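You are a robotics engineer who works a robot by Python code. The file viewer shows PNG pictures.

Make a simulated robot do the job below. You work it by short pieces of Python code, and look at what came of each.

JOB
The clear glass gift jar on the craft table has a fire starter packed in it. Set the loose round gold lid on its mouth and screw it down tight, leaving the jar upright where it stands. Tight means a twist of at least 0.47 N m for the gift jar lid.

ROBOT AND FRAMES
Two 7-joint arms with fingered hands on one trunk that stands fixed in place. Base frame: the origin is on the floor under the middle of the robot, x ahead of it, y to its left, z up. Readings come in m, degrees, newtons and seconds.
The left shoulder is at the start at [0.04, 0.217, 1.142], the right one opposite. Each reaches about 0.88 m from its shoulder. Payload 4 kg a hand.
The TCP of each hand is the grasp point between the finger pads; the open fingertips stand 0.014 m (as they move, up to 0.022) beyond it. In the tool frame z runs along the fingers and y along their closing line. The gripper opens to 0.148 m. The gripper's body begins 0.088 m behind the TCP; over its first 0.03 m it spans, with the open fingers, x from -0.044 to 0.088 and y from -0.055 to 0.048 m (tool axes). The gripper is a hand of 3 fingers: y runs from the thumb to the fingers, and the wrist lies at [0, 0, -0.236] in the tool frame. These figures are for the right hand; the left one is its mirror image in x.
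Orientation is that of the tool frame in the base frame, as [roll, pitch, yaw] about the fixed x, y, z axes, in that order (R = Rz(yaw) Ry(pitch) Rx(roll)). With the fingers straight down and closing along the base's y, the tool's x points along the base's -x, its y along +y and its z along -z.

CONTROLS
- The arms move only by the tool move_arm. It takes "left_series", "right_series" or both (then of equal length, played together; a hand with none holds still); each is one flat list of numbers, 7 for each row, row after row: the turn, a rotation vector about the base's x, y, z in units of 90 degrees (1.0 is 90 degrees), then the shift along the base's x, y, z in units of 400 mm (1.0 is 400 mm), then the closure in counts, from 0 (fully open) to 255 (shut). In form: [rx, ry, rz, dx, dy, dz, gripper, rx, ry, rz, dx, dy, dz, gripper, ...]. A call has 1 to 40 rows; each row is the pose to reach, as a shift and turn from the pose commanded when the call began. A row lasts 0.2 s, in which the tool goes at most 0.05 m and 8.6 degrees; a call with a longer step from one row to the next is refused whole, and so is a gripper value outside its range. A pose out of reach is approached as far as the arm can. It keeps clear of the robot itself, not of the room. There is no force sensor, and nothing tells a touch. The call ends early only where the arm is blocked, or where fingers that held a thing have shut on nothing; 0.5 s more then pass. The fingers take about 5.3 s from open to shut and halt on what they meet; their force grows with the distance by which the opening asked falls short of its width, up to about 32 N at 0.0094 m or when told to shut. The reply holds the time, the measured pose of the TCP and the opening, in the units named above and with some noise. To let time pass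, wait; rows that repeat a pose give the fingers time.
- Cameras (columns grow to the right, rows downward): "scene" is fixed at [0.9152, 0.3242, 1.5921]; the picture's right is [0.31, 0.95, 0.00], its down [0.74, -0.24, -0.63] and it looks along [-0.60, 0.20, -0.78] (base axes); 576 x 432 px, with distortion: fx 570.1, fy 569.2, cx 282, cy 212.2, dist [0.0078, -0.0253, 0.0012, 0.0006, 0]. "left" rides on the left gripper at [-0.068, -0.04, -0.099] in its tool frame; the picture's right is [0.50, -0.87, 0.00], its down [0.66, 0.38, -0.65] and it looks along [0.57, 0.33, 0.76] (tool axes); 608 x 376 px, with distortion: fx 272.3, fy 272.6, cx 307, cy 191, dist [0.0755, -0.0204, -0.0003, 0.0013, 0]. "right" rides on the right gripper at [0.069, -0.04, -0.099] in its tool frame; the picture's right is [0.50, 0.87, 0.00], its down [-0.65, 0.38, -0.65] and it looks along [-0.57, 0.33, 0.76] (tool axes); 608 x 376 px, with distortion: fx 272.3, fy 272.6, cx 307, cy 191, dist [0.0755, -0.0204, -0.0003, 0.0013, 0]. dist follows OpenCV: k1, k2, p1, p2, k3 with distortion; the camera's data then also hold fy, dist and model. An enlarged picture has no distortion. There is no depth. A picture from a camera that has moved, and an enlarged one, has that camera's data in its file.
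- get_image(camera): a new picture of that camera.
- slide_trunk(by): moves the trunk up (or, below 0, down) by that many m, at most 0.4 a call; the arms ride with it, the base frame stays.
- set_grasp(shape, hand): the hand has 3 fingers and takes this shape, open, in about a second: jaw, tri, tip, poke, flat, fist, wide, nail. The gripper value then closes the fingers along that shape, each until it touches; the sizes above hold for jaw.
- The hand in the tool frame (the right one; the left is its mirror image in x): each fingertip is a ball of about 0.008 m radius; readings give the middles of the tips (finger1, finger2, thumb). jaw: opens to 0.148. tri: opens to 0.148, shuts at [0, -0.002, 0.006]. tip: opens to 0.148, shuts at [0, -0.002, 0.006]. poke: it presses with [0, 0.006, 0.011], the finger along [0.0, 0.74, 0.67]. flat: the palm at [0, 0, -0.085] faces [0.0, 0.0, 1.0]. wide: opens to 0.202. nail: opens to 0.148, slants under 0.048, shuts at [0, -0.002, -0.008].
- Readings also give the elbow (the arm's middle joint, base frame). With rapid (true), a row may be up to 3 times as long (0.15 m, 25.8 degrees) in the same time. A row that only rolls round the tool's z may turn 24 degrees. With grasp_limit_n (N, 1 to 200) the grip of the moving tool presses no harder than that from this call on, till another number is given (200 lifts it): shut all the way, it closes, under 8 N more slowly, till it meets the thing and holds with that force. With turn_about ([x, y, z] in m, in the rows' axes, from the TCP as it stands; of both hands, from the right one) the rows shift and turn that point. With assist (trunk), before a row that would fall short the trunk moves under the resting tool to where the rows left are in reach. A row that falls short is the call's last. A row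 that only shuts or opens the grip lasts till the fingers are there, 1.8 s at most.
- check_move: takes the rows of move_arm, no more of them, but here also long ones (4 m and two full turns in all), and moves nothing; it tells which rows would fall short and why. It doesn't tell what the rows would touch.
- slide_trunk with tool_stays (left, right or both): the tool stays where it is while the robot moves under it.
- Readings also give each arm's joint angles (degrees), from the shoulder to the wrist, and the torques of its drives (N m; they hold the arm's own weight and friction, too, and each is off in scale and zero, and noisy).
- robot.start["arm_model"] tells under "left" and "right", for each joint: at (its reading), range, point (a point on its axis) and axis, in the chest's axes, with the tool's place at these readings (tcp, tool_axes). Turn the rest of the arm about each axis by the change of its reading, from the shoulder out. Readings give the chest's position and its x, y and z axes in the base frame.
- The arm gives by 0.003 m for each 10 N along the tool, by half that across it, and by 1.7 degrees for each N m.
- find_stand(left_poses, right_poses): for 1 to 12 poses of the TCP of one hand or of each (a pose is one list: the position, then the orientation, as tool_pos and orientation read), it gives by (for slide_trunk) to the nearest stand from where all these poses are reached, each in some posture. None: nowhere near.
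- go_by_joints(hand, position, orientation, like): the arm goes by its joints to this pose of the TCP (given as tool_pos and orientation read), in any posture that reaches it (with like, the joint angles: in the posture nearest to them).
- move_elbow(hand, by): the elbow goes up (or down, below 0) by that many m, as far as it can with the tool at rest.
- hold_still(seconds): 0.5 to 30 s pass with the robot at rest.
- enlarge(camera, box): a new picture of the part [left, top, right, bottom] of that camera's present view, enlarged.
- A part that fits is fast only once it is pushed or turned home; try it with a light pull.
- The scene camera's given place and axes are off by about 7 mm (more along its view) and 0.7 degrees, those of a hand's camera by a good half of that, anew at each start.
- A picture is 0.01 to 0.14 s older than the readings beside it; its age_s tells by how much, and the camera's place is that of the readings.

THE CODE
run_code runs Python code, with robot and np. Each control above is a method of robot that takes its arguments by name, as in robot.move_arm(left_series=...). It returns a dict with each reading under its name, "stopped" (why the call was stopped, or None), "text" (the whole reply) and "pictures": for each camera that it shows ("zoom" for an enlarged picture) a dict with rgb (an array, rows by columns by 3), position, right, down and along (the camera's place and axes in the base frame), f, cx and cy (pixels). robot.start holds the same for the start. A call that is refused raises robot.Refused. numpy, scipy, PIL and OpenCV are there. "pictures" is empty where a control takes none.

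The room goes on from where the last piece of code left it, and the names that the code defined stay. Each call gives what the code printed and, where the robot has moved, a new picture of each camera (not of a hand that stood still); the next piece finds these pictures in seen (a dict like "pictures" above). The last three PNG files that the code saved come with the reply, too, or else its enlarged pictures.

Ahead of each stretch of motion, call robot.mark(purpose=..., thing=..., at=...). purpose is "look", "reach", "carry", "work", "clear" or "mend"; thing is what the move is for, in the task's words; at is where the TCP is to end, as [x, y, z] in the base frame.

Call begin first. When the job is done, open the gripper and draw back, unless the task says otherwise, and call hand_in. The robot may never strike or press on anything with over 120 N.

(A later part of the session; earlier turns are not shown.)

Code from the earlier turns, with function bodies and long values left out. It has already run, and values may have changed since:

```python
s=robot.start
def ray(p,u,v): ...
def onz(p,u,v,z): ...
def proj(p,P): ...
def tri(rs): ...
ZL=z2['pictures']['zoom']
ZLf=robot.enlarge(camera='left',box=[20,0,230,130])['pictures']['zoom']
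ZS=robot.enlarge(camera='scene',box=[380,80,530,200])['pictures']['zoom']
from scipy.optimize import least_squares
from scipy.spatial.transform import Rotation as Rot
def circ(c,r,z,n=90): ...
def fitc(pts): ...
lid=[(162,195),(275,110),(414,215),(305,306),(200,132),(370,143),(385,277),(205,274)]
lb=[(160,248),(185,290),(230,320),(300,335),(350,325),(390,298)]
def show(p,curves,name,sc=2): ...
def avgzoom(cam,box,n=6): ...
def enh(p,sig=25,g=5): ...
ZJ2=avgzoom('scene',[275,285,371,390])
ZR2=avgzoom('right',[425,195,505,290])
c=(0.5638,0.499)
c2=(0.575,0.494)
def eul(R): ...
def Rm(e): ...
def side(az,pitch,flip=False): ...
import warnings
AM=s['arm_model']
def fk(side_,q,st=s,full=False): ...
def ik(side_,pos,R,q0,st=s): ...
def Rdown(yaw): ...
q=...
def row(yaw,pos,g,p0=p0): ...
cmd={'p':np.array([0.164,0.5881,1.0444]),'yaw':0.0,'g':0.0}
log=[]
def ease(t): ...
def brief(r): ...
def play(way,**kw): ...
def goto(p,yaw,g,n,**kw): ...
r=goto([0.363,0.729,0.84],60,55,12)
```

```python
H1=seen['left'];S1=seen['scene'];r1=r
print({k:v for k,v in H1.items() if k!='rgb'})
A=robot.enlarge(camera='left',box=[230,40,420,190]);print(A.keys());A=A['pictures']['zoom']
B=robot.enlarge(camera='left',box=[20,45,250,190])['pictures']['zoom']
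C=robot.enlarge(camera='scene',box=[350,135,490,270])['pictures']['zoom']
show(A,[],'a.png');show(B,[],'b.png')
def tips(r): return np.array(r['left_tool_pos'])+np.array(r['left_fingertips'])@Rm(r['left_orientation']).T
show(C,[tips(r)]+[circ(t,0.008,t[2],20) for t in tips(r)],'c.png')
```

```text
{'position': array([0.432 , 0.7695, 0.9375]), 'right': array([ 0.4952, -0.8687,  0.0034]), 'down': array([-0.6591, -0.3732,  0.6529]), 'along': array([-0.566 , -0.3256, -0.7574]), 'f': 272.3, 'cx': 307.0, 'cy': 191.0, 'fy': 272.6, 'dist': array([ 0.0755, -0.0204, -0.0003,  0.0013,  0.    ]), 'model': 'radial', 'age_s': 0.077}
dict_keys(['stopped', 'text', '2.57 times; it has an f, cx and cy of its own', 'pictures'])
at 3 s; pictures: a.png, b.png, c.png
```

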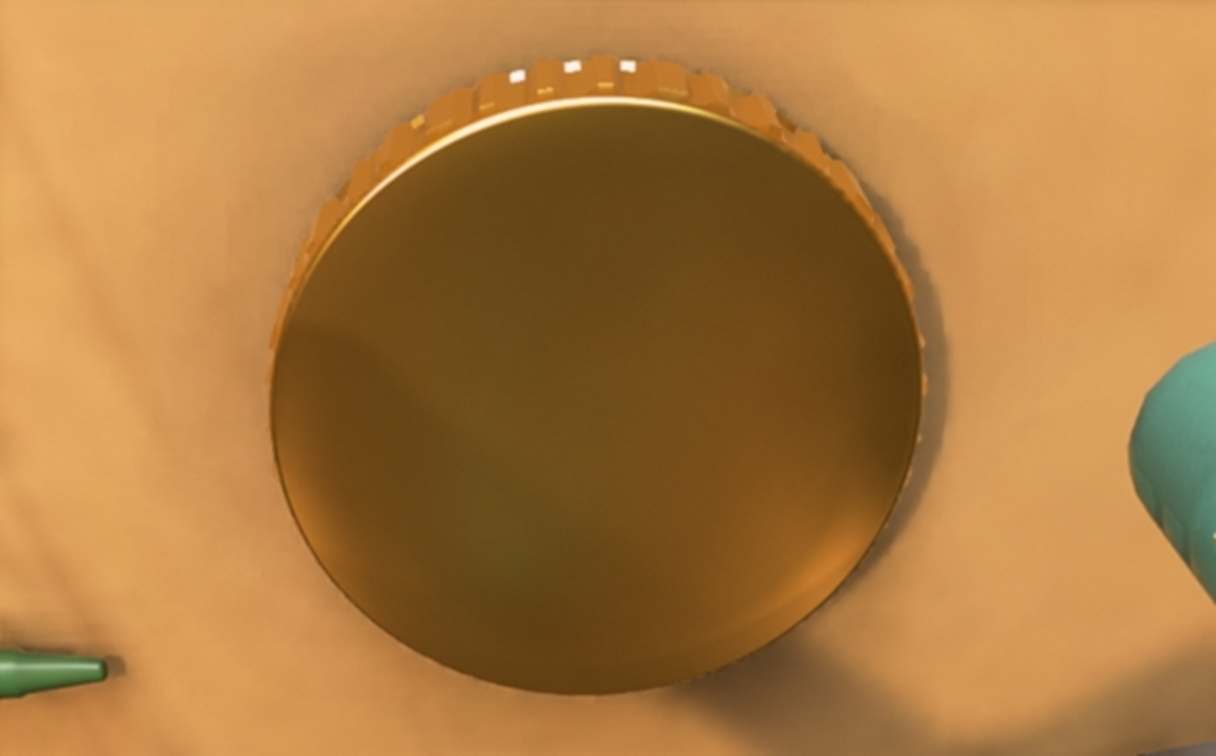

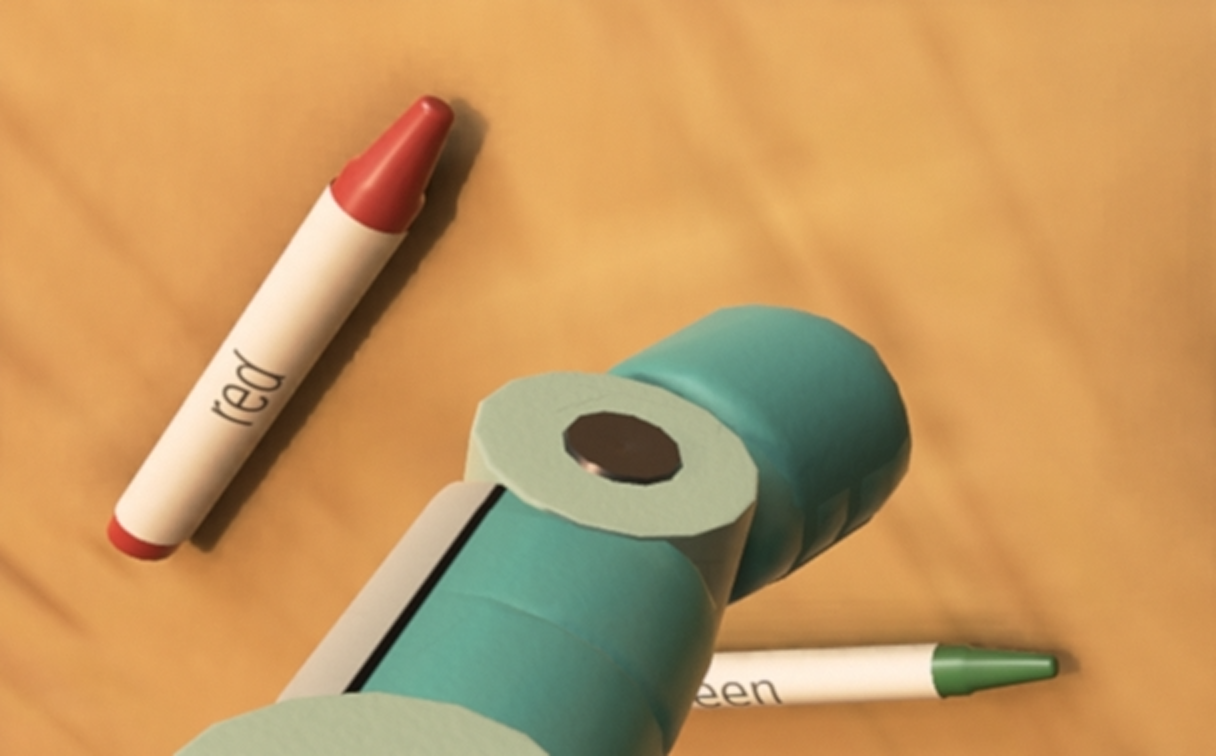

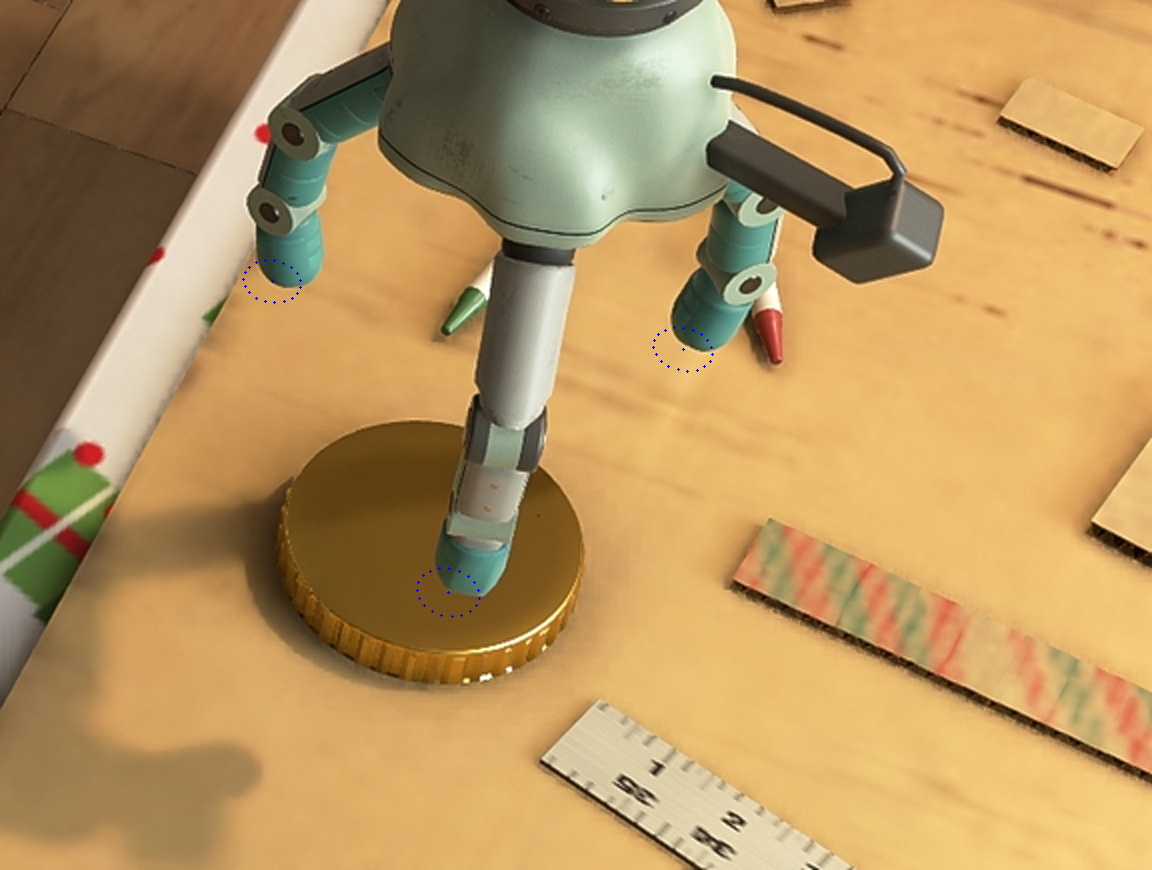

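```python
def h(pts): return (np.array(pts,float)+.5)/2-.5
def corr(p,x):
    q=dict(p);M=np.c_[p['right'],p['down'],p['along']]
    q['position']=np.array(p['position'])+M@x[:3];M=M@Rot.from_rotvec(x[3:]).as_matrix()
    q['right'],q['down'],q['along']=M.T;return q
# point obs: name, cam, pic, uv, sigma(m at the point)
PO=[('g','L',ZLf,(301,61),.0006),('g','S',ZS,(88,386),.0006),('g','L',B,h((1055,666)),.0005),
    ('r','L',ZLf,(71,82),.0006),('r','S',ZS,(274,403),.0006),('r','L',B,h((438,104)),.0005),
    ('w','R',ZR2,h((575,247)),.0008),('w','S',ZJ2,h((534,530)),.001)]
T=tips(r1)
KO=[(T[1],'S',C,h((289,256)),.0015),(T[0],'S',C,h((705,318)),.0015),(T[2],'S',C,h((470,563)),.0015),
    (T[1],'L',H1,(310,267),.0015),(T[0],'L',H1,(173,128),.0015),(T[2],'L',H1,(453,130),.0015)]
lidA=h([(271,410),(284,490),(330,578),(420,655),(500,684),(590,694),(700,676),(800,620),(870,543),(910,460),(921,380),(905,290),(860,208),(780,138),(700,108),(610,96),(500,112),(400,165),(330,235),(285,325)])
lidB=h([(325,205),(385,135),(440,97),(500,70),(600,56),(680,62),(760,95),(810,135),(848,168)])
ring=h([(311,325),(560,96),(812,322),(570,551),(380,160),(745,175),(735,492),(380,478)])
ringR=h([(520,580),(550,510),(620,456),(700,422),(795,405),(560,632),(640,653),(735,648)])
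baseS=h([(310,697),(360,765),(440,811),(545,828),(650,806),(735,745)])
baseR=h([(340,170),(385,105),(470,52),(580,27),(680,40)])
CO=[('lid','S',ZL,lid),('lid','L',A,lidA),('lidb','L',A,lidB),('lidb','S',ZL,lb),('ring','S',ZJ2,ring),('ring','R',ZR2,ringR),('base','S',ZJ2,baseS),('base','R',ZR2,baseR)]
def BA(verbose=True):
    names=sorted({o[0] for o in PO})
    P0=[tri([ray(o[2],*o[3]) for o in PO if o[0]==n])[0] for n in names]
    G0=dict(lx=.36,ly=.73,lr=.0425,lz=.77,lbr=.0435,tz=.753,jx=.57,jy=.497,rr=.0433,rz=.862,br=.047,nr=.0395,nz=.879)
    x0=np.r_[np.zeros(18),list(G0.values()),np.ravel(P0)];ng=len(G0)
    def un(x): return {'S':x[:6],'L':x[6:12],'R':x[12:18]},dict(zip(G0,x[18:18+ng])),dict(zip(names,x[18+ng:].reshape(-1,3)))
    def f(x):
        cx,G,Ps=un(x);res=[*(x[:3]/.006),*(x[3:6]/.009),*(x[6:9]/.003),*(x[9:12]/.005),*(x[12:15]/.003),*(x[15:18]/.005),(G['nr']-.0395)/.01,(G['nz']-.879)/.05]
        for n,c,p,uv,sg in PO+KO:
            Pt=Ps[n] if isinstance(n,str) else n
            o,d=ray(corr(p,cx[c]),*uv);res+=list(np.cross(Pt-o,d)/sg)
        cs={'lid':(G['lx'],G['ly'],G['lr'],G['lz']),'lidb':(G['lx'],G['ly'],G['lbr'],G['tz']),'ring':(G['jx'],G['jy'],G['rr'],G['rz']),'base':(G['jx'],G['jy'],G['br'],G['tz']),'neck':(G['jx'],G['jy'],G['nr'],G['nz'])}
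        for n,c,p,uvs in CO:
            q=corr(p,cx[c]);X,Y,R_,Z=cs[n]
            res+=[(np.linalg.norm(onz(q,u,v,Z)[:2]-[X,Y])-R_)/(.0007 if c!='R' else .0015) for u,v in uvs]
        return np.array(res)
    o=least_squares(f,x0,x_scale=.001);cx,G,Ps=un(o.x);sd=np.sqrt(np.diag(np.linalg.inv(o.jac.T@o.jac)))
    if verbose:
        print('rms',np.sqrt(np.mean(o.fun**2)),'max',np.abs(o.fun).max())
        for k,v in cx.items(): print(k,(v[:3]*1000).round(1),np.degrees(v[3:]).round(2))
        for (k,v),e in zip(G.items(),sd[18:]): print(k,round(v,4),round(e,4))
        print({k:v.round(4) for k,v in Ps.items()})
    return cx,G,Ps
cx,G,Ps=BA()
print(tri([ray(ZLf,301,61),ray(B,*h((1055,666)))]),tri([ray(ZLf,71,82),ray(B,*h((438,104)))]))
show(corr(H1,cx['L']),[T]+[circ(t,0.008,t[2],20) for t in T]+[circ((G['lx'],G['ly']),G['lr'],G['lz'])],'a.png')
```

```text
rms 0.4635995230129207 max 2.4783987089900967
S [-3.4  2.  -4.1] [-0.26 -0.17  0.29]
L [-1.1 -7.4 -3.2] [ 0.31  0.   -0.03]
R [ 2.1 -2.8  0.7] [ 0.41  0.01 -0.26]
lx 0.3677 0.0008
ly 0.7219 0.0007
lr 0.0421 0.0003
lz 0.7682 0.0012
lbr 0.0429 0.0005
tz 0.7533 0.0015
jx 0.5688 0.0017
jy 0.4895 0.0015
rr 0.0433 0.0003
rz 0.8622 0.0018
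br 0.0475 0.0009
nr 0.0395 0.01
nz 0.879 0.05
{'g': array([0.2897, 0.7649, 0.756 ]), 'r': array([0.3327, 0.8544, 0.7559]), 'w': array([0.5688, 0.4888, 0.7802])}
(array([0.28201927, 0.7627871 , 0.76206749]), [np.float64(0.003981471506063325), np.float64(0.003981471506063489)]) (array([0.32421328, 0.85265561, 0.7599064 ]), [np.float64(0.0040100871593142925), np.float64(0.004010087159314019)])
at 3 s; pictures: a.png
```

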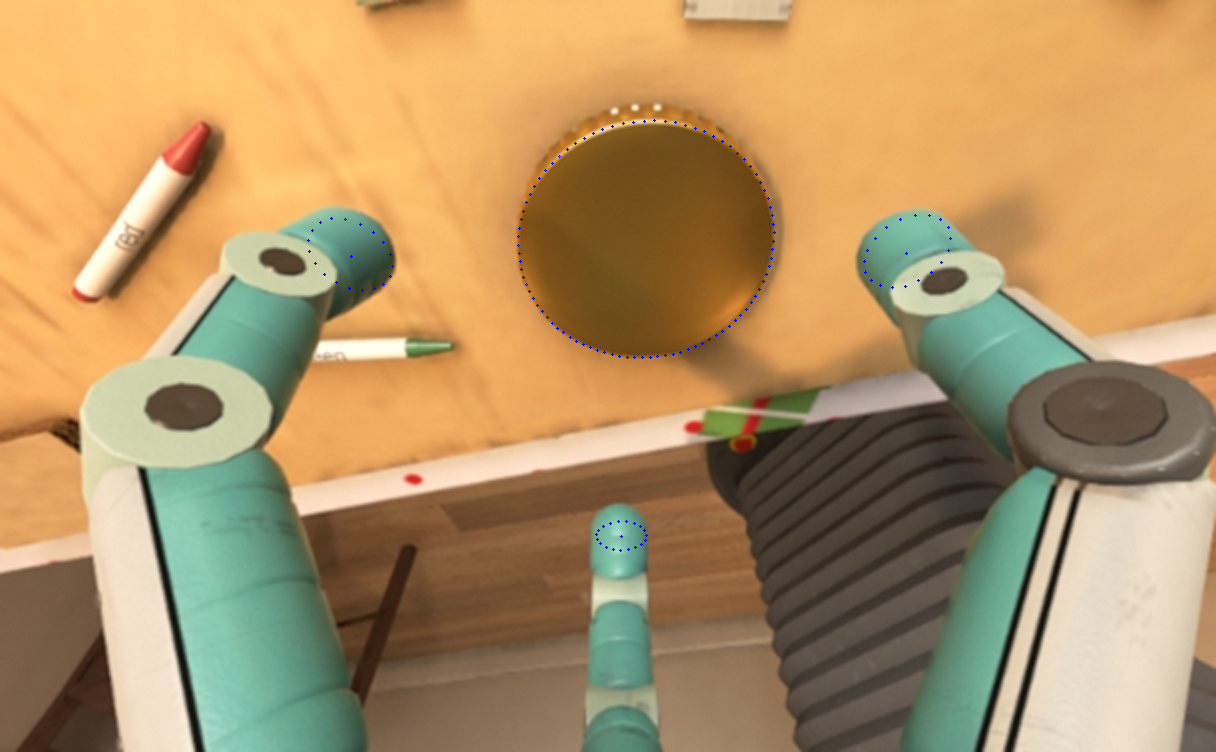

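```python
robot.mark(purpose='reach',thing='gold lid',at=[0.3677,0.7219,0.769])
r=goto([0.367,0.722,0.7715],60,68,6);brief(r);r2=r
```

```text
stopped None
clock 5.5
left_tool_pos [0.367, 0.7222, 0.772]
left_orientation [-180.0, 0.1, -120.3]
left_grip_width 0.1067
left_fingertips [[-0.0539, 0.0316, 0.0064], [0.053, 0.0321, 0.0053], [-0.0001, -0.0624, 0.0061]]
left_joint angles [78.5, 35.5, 106.6, 49.1, -61.9, -91.1, 90.5]
left_joint torques [14.26, 1.41, -4.65, -0.07, 0.02, -0.15, 0.14]
left_elbow [0.3128, 0.4533, 1.0773]
chest position [0.0054, 0.0037, 1.1406]
at 6 s; pictures: scene, left
```

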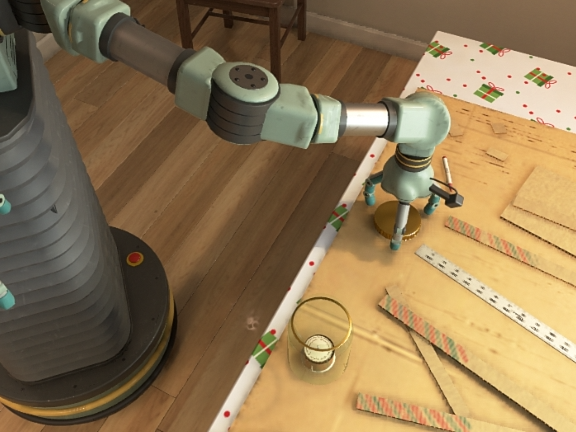

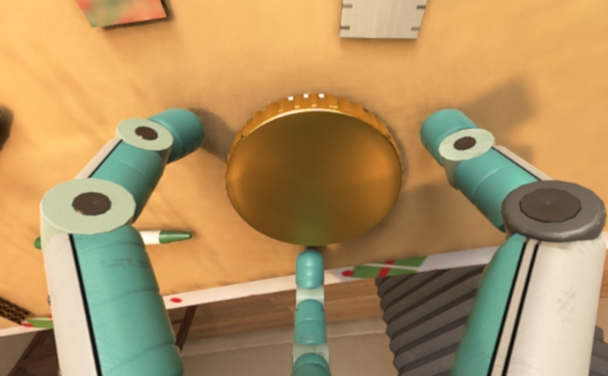

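```python
H2=seen['left']
C2=robot.enlarge(camera='scene',box=[350,170,460,270])['pictures']['zoom']
T2=tips(r2)
cur=[T2]+[circ(t,0.008,t[2],20) for t in T2]+[circ((G['lx'],G['ly']),G['lr'],G['lz']),circ((G['lx'],G['ly']),G['lbr'],G['tz'])]
show(corr(H2,cx['L']),cur,'a.png');show(corr(C2,cx['S']),cur,'b.png');print(T2)
```

```text
[[0.36691633 0.78468967 0.76569408]
 [0.31254975 0.69264343 0.76660751]
 [0.42093171 0.69081301 0.76590018]]
at 6 s; pictures: a.png, b.png
```

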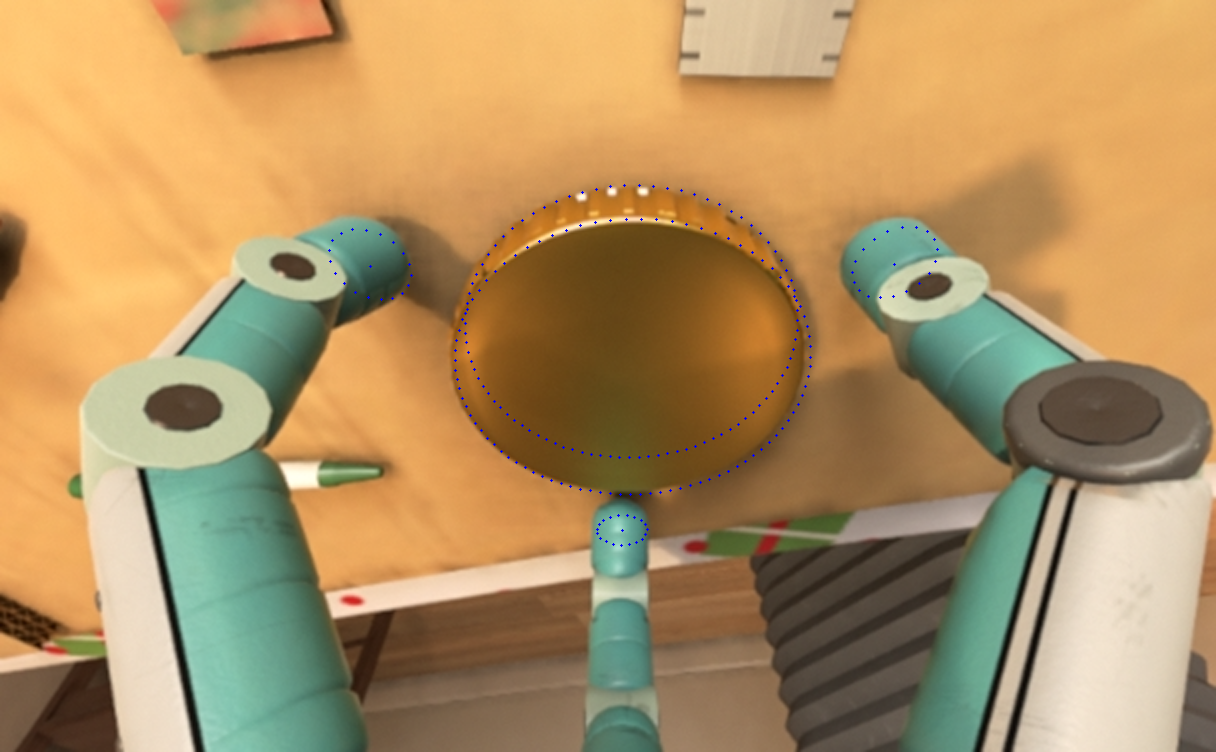

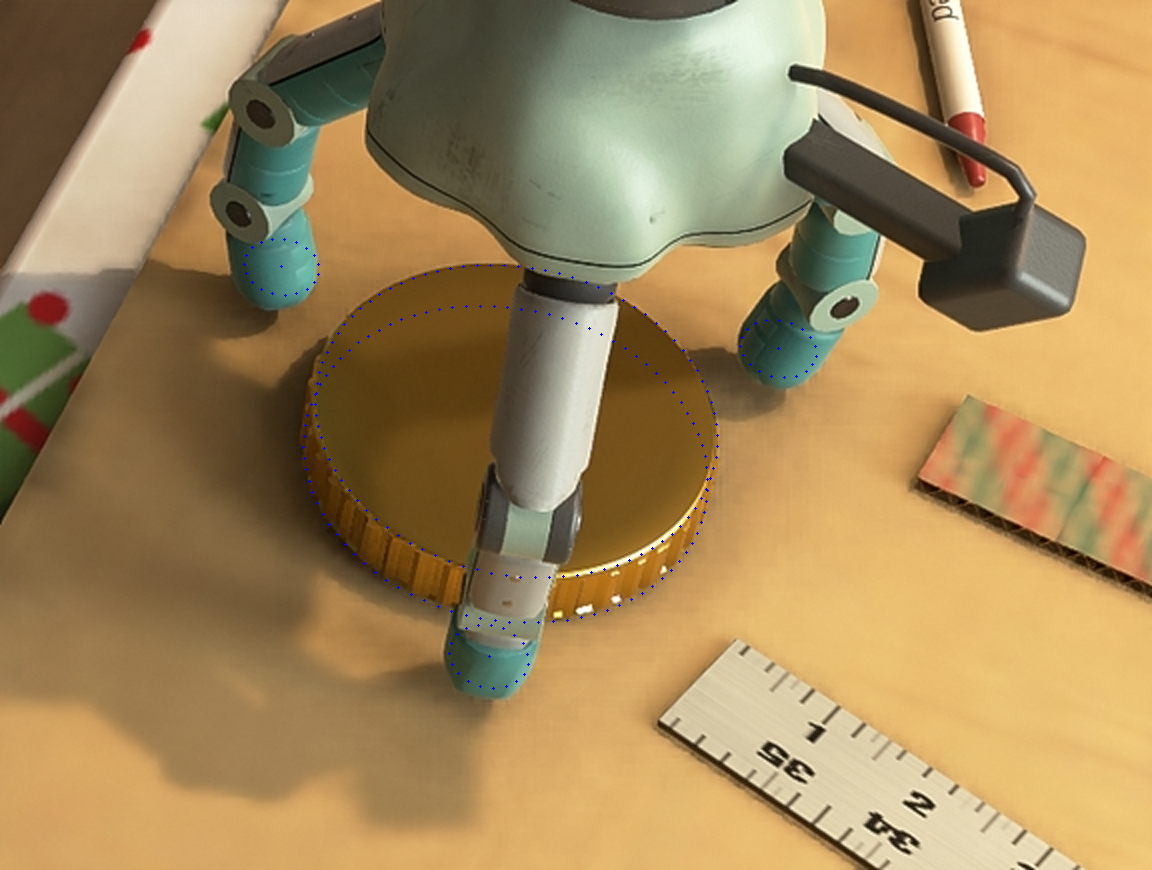

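```python
A2=robot.enlarge(camera='left',box=[190,80,440,255])['pictures']['zoom']
B2=robot.enlarge(camera='left',box=[120,0,450,250])['pictures']['zoom']
show(A2,[],'a.png');show(B2,[],'b.png')
g=robot.get_image(camera='left');print([k for k in g])
for i in range(5):
    g=robot.get_image(camera='left');print(g['pictures']['left']['position'],g['pictures']['left']['right'])
print(A['position'],B['position'],H1['position'],H2['position'])
```

```text
['stopped', 'text', 'taken', 'pictures']
[0.4346 0.7636 0.8715] [ 0.4957 -0.8685  0.001 ]
[0.4346 0.7636 0.8715] [ 0.4957 -0.8685  0.001 ]
[0.4346 0.7636 0.8715] [ 0.4957 -0.8685  0.001 ]
[0.4346 0.7636 0.8715] [ 0.4957 -0.8685  0.001 ]
[0.4346 0.7636 0.8715] [ 0.4957 -0.8685  0.001 ]
[0.432  0.7695 0.9375] [0.432  0.7695 0.9375] [0.432  0.7695 0.9375] [0.4346 0.7636 0.8715]
at 6 s; pictures: a.png, b.png
```

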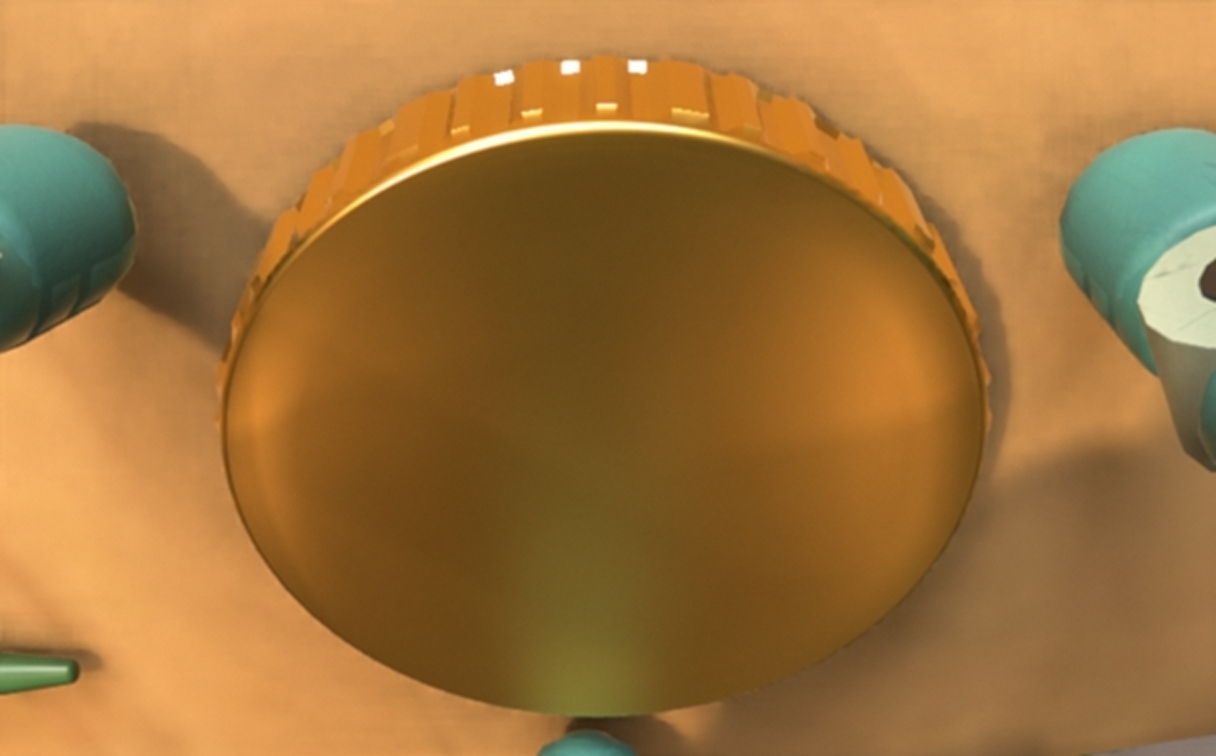

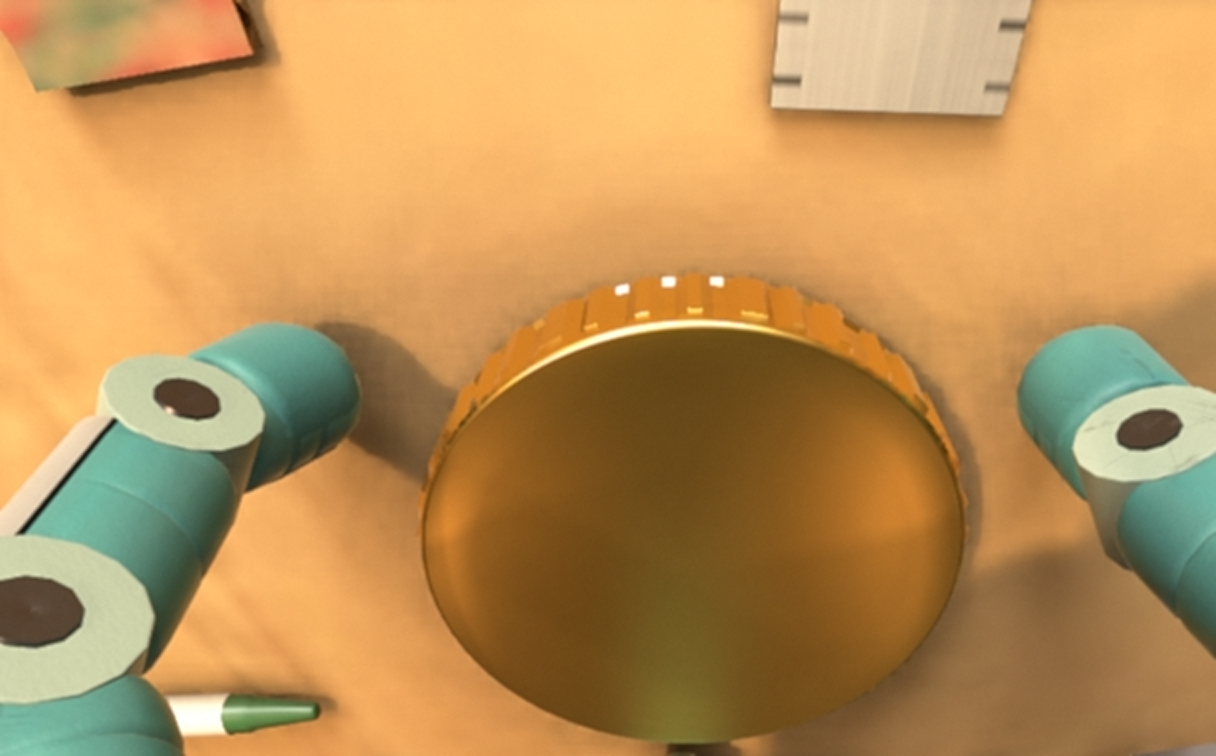

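```python
PO+=[('g','L',B2,h((317,710)),.0005),('ru1','L',B2,h((771,106)),.0005),('ru2','L',B2,h((1002,115)),.0005),
     ('ru1','S',C2,h((737,639)),.0005),('ru2','S',C2,h((657,720)),.0005),('ru1','L',H1,h((684,18)),.0008),('ru2','L',H1,h((786,22)),.0008)]
lidA2=h([(221,430),(240,520),(290,595),(370,660),(470,700),(590,716),(700,707),(820,664),(910,595),(965,515),(986,425),(970,330),(915,240),(830,175),(730,134),(610,120),(490,135),(380,183),(290,255),(240,335)])
lidB2=h([(280,215),(315,172),(355,135),(405,103),(465,78),(535,61),(600,57),(675,60),(735,75),(790,98),(845,133),(885,168)])
CO+=[('lid','L',A2,lidA2),('lidb','L',A2,lidB2)]
KO+=[(T2[1],'S',C2,h((277,270)),.0015),(T2[0],'S',C2,h((780,346)),.0015),(T2[2],'S',C2,h((490,657)),.0015)]
cx,G,Ps=BA()
```

```text
rms 0.4725146292876045 max 2.532124659878044
S [-5.3  2.5 -2.8] [-0.21 -0.04  0.4 ]
L [ 0.2 -7.6 -3.5] [ 0.3  -0.31 -0.11]
R [ 2.3 -2.8  0.8] [ 0.41  0.03 -0.26]
lx 0.3678 0.0007
ly 0.7222 0.0006
lr 0.0421 0.0002
lz 0.7682 0.001
lbr 0.0429 0.0004
tz 0.7538 0.0013
jx 0.5683 0.0015
jy 0.4893 0.0013
rr 0.0433 0.0003
rz 0.8626 0.0017
br 0.0473 0.0009
nr 0.0395 0.01
nz 0.879 0.05
{'g': array([0.2907, 0.7652, 0.7571]), 'r': array([0.334 , 0.8541, 0.7577]), 'ru1': array([0.4274, 0.7462, 0.7559]), 'ru2': array([0.4402, 0.7214, 0.7555]), 'w': array([0.5684, 0.4886, 0.7808])}
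at 6 s; pictures: none, as the robot has not moved
```

```python
robot.mark(purpose='reach',thing='gold lid',at=[0.3677,0.7221,0.769])
pg=np.array([0.3675,0.7221,0.7688])
r=play([(pg,60,78),(pg,60,88),(pg,60,255)]);brief(r);r3=r
```

```text
stopped None
clock 6.7
left_tool_pos [0.3655, 0.7222, 0.7704]
left_orientation [-180.0, 0.1, -120.3]
left_grip_width 0.079
left_fingertips [[-0.0388, 0.0229, 0.0051], [0.038, 0.0229, 0.005], [0.0003, -0.0506, 0.0054]]
left_joint angles [78.1, 35.5, 106.8, 49.1, -61.7, -90.9, 90.4]
left_joint torques [13.53, 1.44, -4.39, -0.34, 0.0, -0.08, 0.19]
left_elbow [0.3156, 0.4546, 1.078]
chest position [0.0054, 0.0038, 1.1406]
at 7 s; pictures: scene, left
```

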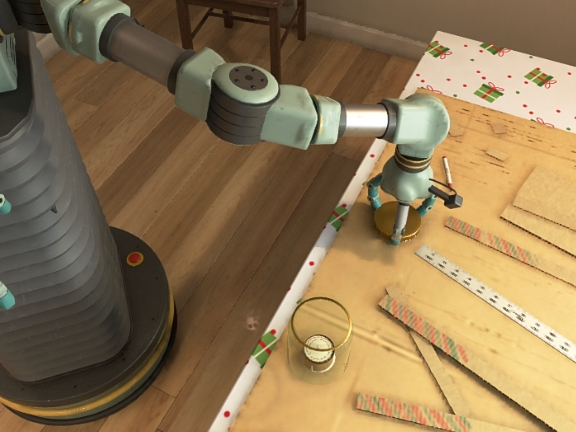

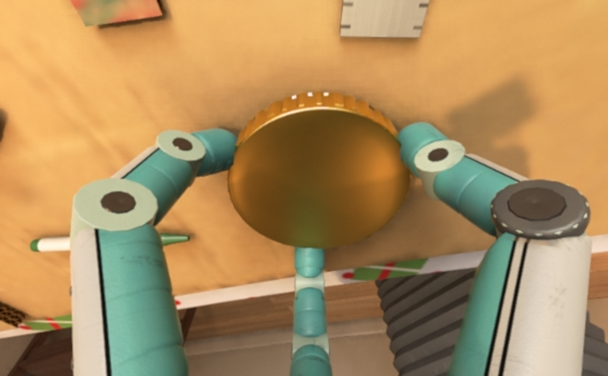

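```python
A3=robot.enlarge(camera='left',box=[170,80,470,280])['pictures']['zoom']
C3=robot.enlarge(camera='scene',box=[355,180,451,255])['pictures']['zoom']
T3=tips(r3)
cur=[T3]+[circ(t,0.008,t[2],20) for t in T3]+[circ((G['lx'],G['ly']),G['lr'],G['lz']),circ((G['lx'],G['ly']),G['lbr'],G['tz'])]
show(corr(A3,cx['L']),cur,'a.png');show(corr(C3,cx['S']),cur,'b.png');print(T3,A3['position'])
```

```text
[[0.36530837 0.76726106 0.76536773]
 [0.32656062 0.70095224 0.76533369]
 [0.40904121 0.69642002 0.76499948]] [0.4347 0.7625 0.8693]
at 7 s; pictures: a.png, b.png
```

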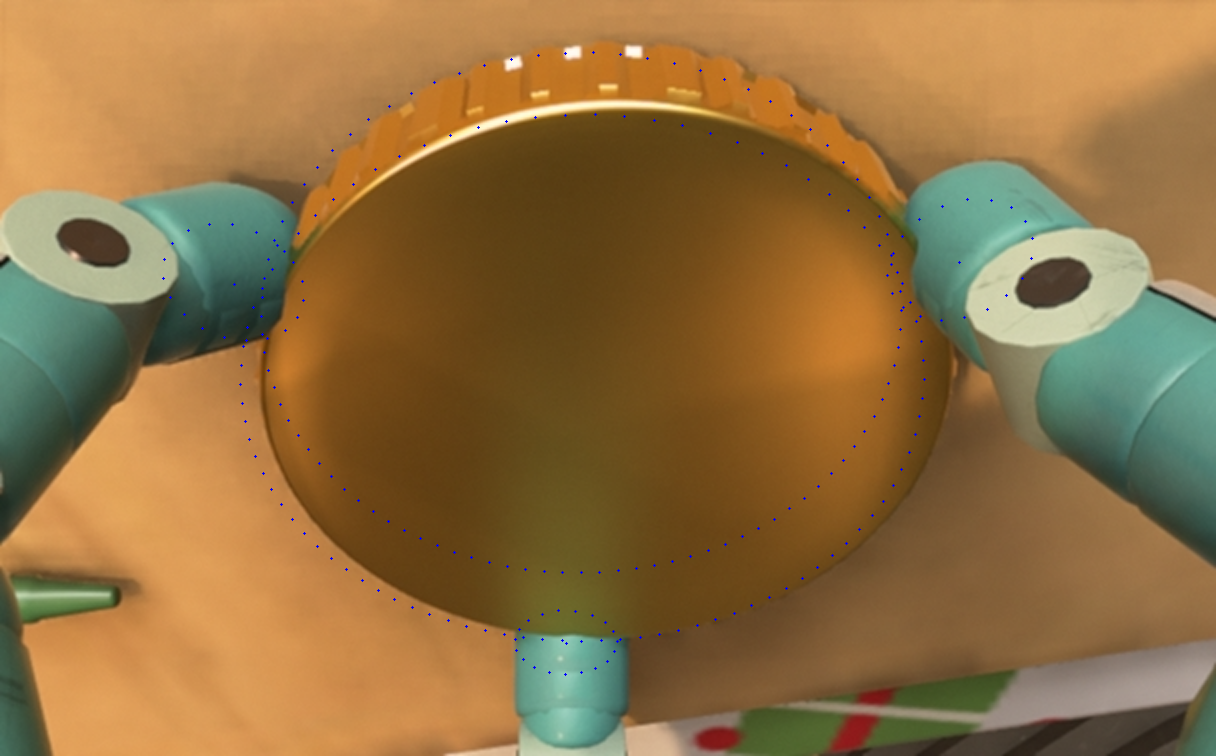

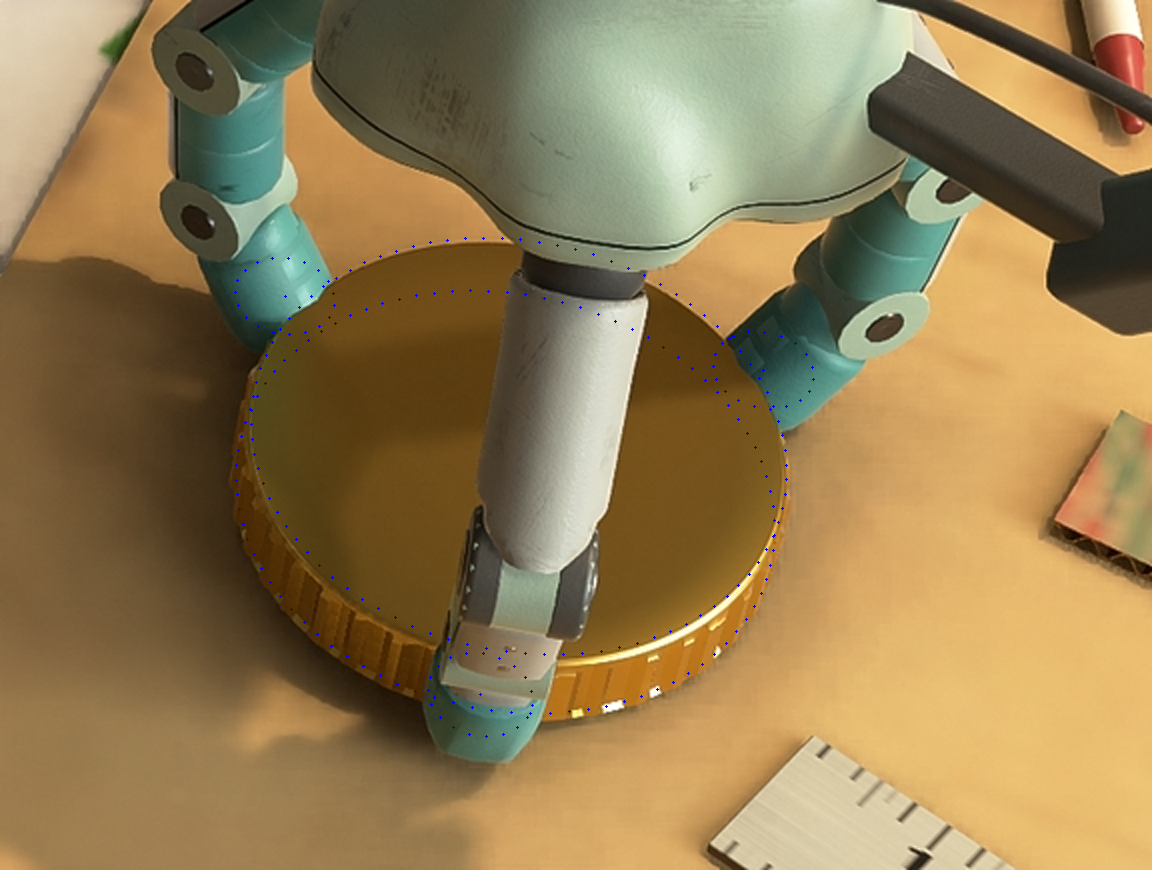

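```python
def bez(Pts,t):
    Pts=[np.array(p,float) for p in Pts]
    while len(Pts)>1: Pts=[a+(b-a)*t for a,b in zip(Pts,Pts[1:])]
    return Pts[0]
ph=np.array([0.5653,0.4888,0.94]);p0=cmd['p'].copy();n=15
way=[(bez([p0,p0+[0,0,0.17],ph+[-0.04,0.045,0.04],ph],ease(i/n)),60+40*ease(i/n),255) for i in range(1,n+1)]
rows=[]
for p,yaw,g in way: rows+=[0,0,(yaw-cmd['yaw'])/90,*((p-cmd['p'])/0.4),g]
print(np.array([w[0] for w in way]).round(3))
ck=robot.check_move(left_series=[float(x) for x in rows]);print(ck['text'])
if 'every row is in reach' in ck['text']:
    robot.mark(purpose='carry',thing='gold lid',at=list(map(float,ph)))
    r=play(way);brief(r);r4=r
```

```text
[[0.368 0.722 0.775]
 [0.369 0.721 0.793]
 [0.372 0.716 0.818]
 [0.381 0.707 0.847]
 [0.395 0.69  0.876]
 [0.414 0.667 0.903]
 [0.438 0.638 0.924]
 [0.465 0.606 0.94 ]
 [0.491 0.575 0.95 ]
 [0.515 0.547 0.954]
 [0.535 0.524 0.953]
 [0.549 0.507 0.95 ]
 [0.559 0.496 0.945]
 [0.564 0.491 0.941]
 [0.565 0.489 0.94 ]]
every row is in reach
left fingertips at the last pose, as now bent (base frame): [[0.535, 0.522, 0.936], [0.548, 0.446, 0.936], [0.615, 0.497, 0.936]]
stopped None
clock 10.2
left_tool_pos [0.5654, 0.4878, 0.9399]
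left_orientation [179.8, -0.3, -80.2]
left_grip_width 0.0789
left_fingertips [[-0.0388, 0.0229, 0.0051], [0.0385, 0.0215, 0.005], [0.0003, -0.0506, 0.0054]]
left_joint angles [100.3, 2.1, 102.5, 60.4, -73.8, -101.5, 160.7]
left_joint torques [19.58, -3.04, -4.99, -1.41, 0.04, 0.0, 0.17]
left_elbow [0.3995, 0.2598, 1.202]
chest position [0.0068, 0.0014, 1.1417]
at 10 s; pictures: scene, left
```

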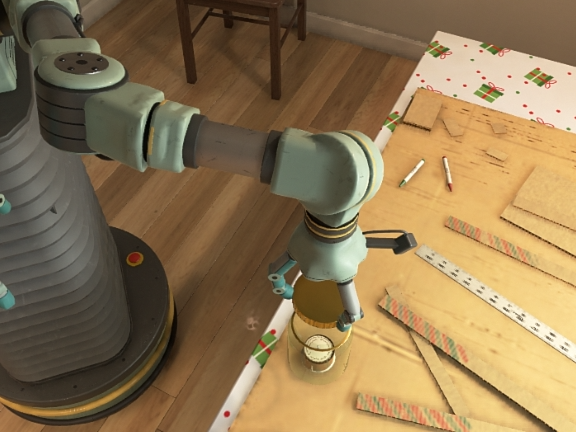

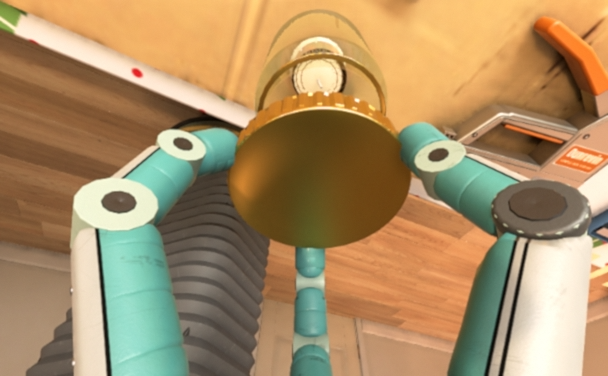

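```python
H4=seen['left']
A4=avgzoom('left',[225,0,420,125],4)
B4=robot.enlarge(camera='left',box=[190,80,450,255])['pictures']['zoom']
C4=avgzoom('scene',[260,255,380,390],4)
show(A4,[],'a.png');show(B4,[],'b.png');show(C4,[],'c.png')
```

```text
at 10 s; pictures: a.png, b.png, c.png
```

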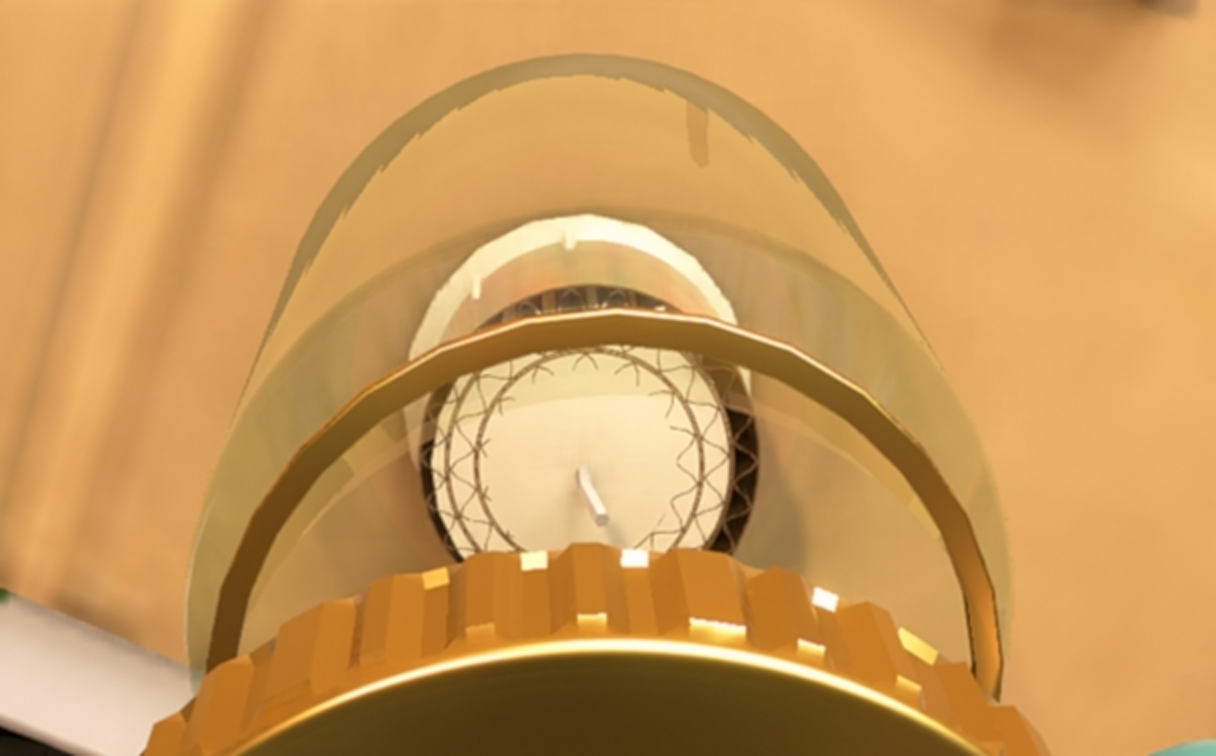

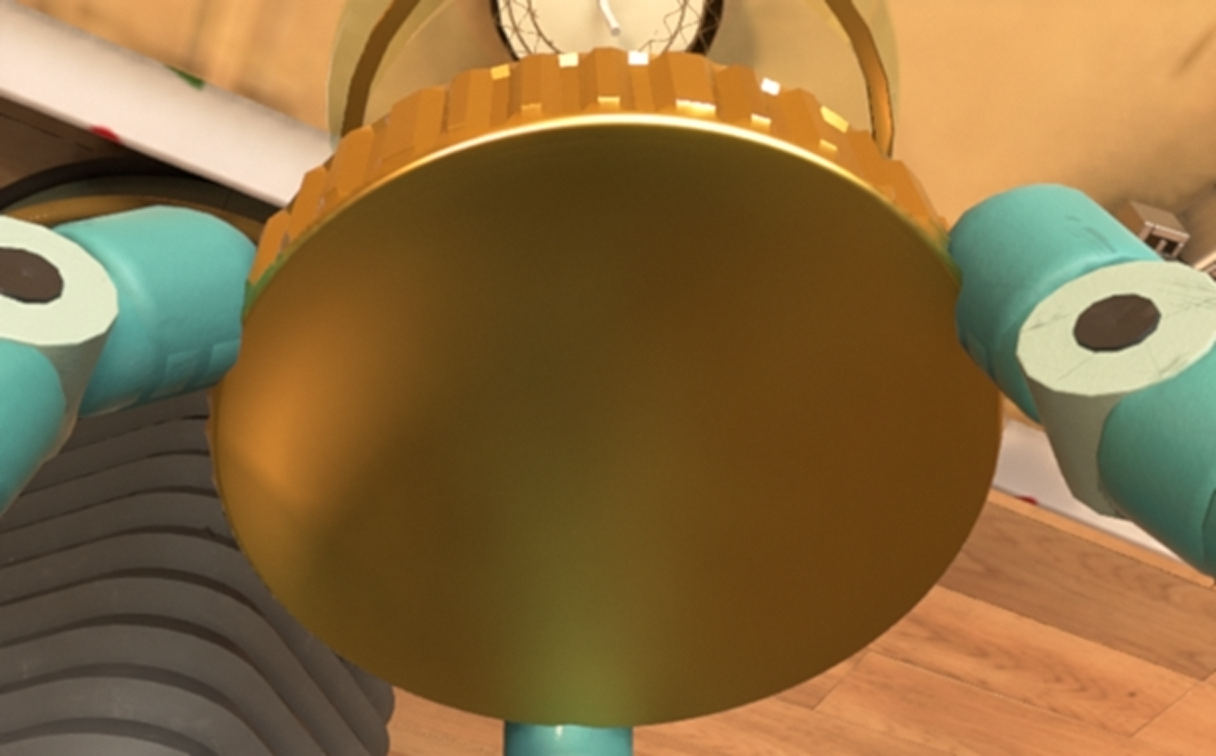

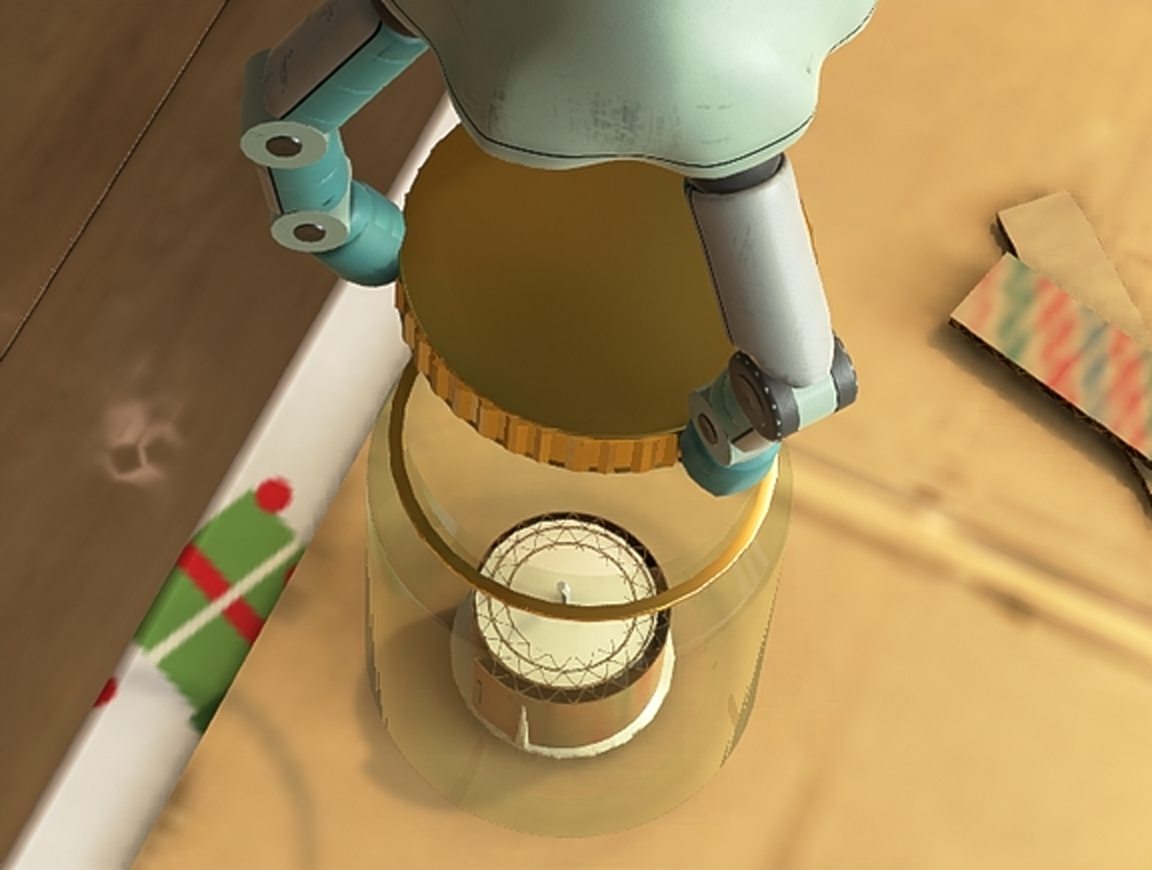

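```python
ringL=h([(207,660),(220,590),(252,515),(302,447),(362,392),(440,345),(520,318),(617,308),(710,318),(795,347),(868,392),(925,450),(968,515),(995,595),(1003,665)])
baseL=h([(325,200),(370,143),(430,97),(500,66),(590,53),(680,70),(750,108),(810,168)])
neckS=h([(410,112),(480,78),(560,67),(640,80),(720,122),(765,175),(470,478),(540,494),(600,491)])
neckL=h([(480,408),(530,398),(600,394),(660,398)])
CO+=[('ring','L',A4,ringL),('base','L',A4,baseL),('neck','S',ZJ2,neckS),('neck','L',A4,neckL)]
PO+=[('wt','L',A4,h((602,520)),.0005),('wt','S',ZJ2,h((531,503)),.0005),('wt','R',ZR2,h((585,290)),.0008),('w','L',A4,h((583,470)),.0005)]
cx,G,Ps=BA()
lidB4=h([(213,420),(225,505),(275,590),(350,655),(450,703),(590,726),(720,715),(850,670),(940,598),(990,505),(1003,430),(900,205),(820,155),(720,122),(620,113),(500,128),(400,165),(300,235)])
lidC4=h([(403,230),(405,290),(430,345),(480,395),(540,425),(610,439),(670,433),(420,170),(450,130),(812,225)])
def fitlid(obs,r,free=True):
    p0=np.array(r['left_tool_pos'])
    def f(x):
        n=np.array([x[3],x[4],1]);n/=np.linalg.norm(n);res=[]
        for p,uvs in obs:
            for u,v in uvs:
                o,d=ray(p,u,v);Pt=o+d*((x[:3]-o)@n)/(d@n);res.append(np.linalg.norm(Pt-x[:3])-G['lr'])
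        return np.r_[np.array(res)*1000,x[3:]*(0 if free else 1e4)]
    o=least_squares(f,[*p0,0,0],x_scale=.001)
    print('lid',o.x[:3].round(4),'tilt',np.degrees(o.x[3:]).round(2),'in tool',(Rm(r['left_orientation']).T@(o.x[:3]-p0)).round(4),'rms',np.sqrt(np.mean(o.fun**2)).round(2));return o.x
fitlid([(corr(B4,cx['L']),lidB4)],r4);fitlid([(corr(B4,cx['L']),lidB4)],r4,False)
fitlid([(corr(B4,cx['L']),lidB4),(corr(C4,cx['S']),lidC4)],r4);
print(fitc([onz(corr(A4,cx['L']),u,v,G['rz']) for u,v in ringL]))
c=(G['jx'],G['jy'])
show(corr(enh(A4,g=4),cx['L']),[circ(c,G['nr'],G['nz']),circ(c,G['rr'],G['rz'])],'a.png')
```

```text
rms 0.5638896228874156 max 2.9937810665306888
S [ -6.4   5.8 -14.6] [-0.1  -0.09  0.13]
L [-0.6 -9.  -4.8] [ 0.03 -0.17 -0.22]
R [-1.2 -1.1 -1.6] [ 0.33 -0.17 -0.16]
lx 0.3679 0.0007
ly 0.7227 0.0005
lr 0.0426 0.0002
lz 0.7674 0.001
lbr 0.0437 0.0003
tz 0.7539 0.0013
jx 0.5731 0.0007
jy 0.487 0.0006
rr 0.0434 0.0003
rz 0.8645 0.0014
br 0.0474 0.0005
nr 0.0406 0.0003
nz 0.8797 0.0014
{'g': array([0.2904, 0.7659, 0.7569]), 'r': array([0.3337, 0.8554, 0.7574]), 'ru1': array([0.4281, 0.7472, 0.7549]), 'ru2': array([0.4412, 0.7222, 0.7544]), 'w': array([0.5731, 0.4868, 0.7818]), 'wt': array([0.5746, 0.4843, 0.7961])}
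lid [0.571  0.4901 0.9405] tilt [-0.81  0.75] in tool [-0.0013 -0.0059 -0.0007] rms 0.31
lid [0.5714 0.4901 0.9409] tilt [-0.  0.] in tool [-0.0013 -0.0063 -0.0011] rms 0.39
lid [0.5709 0.4893 0.9398] tilt [-0.09  1.1 ] in tool [-0.0006 -0.0057  0.0001] rms 0.47
(array([0.57346047, 0.48678651, 0.04341945]), np.float64(9.832322157579676e-05))
at 10 s; pictures: a.png
```

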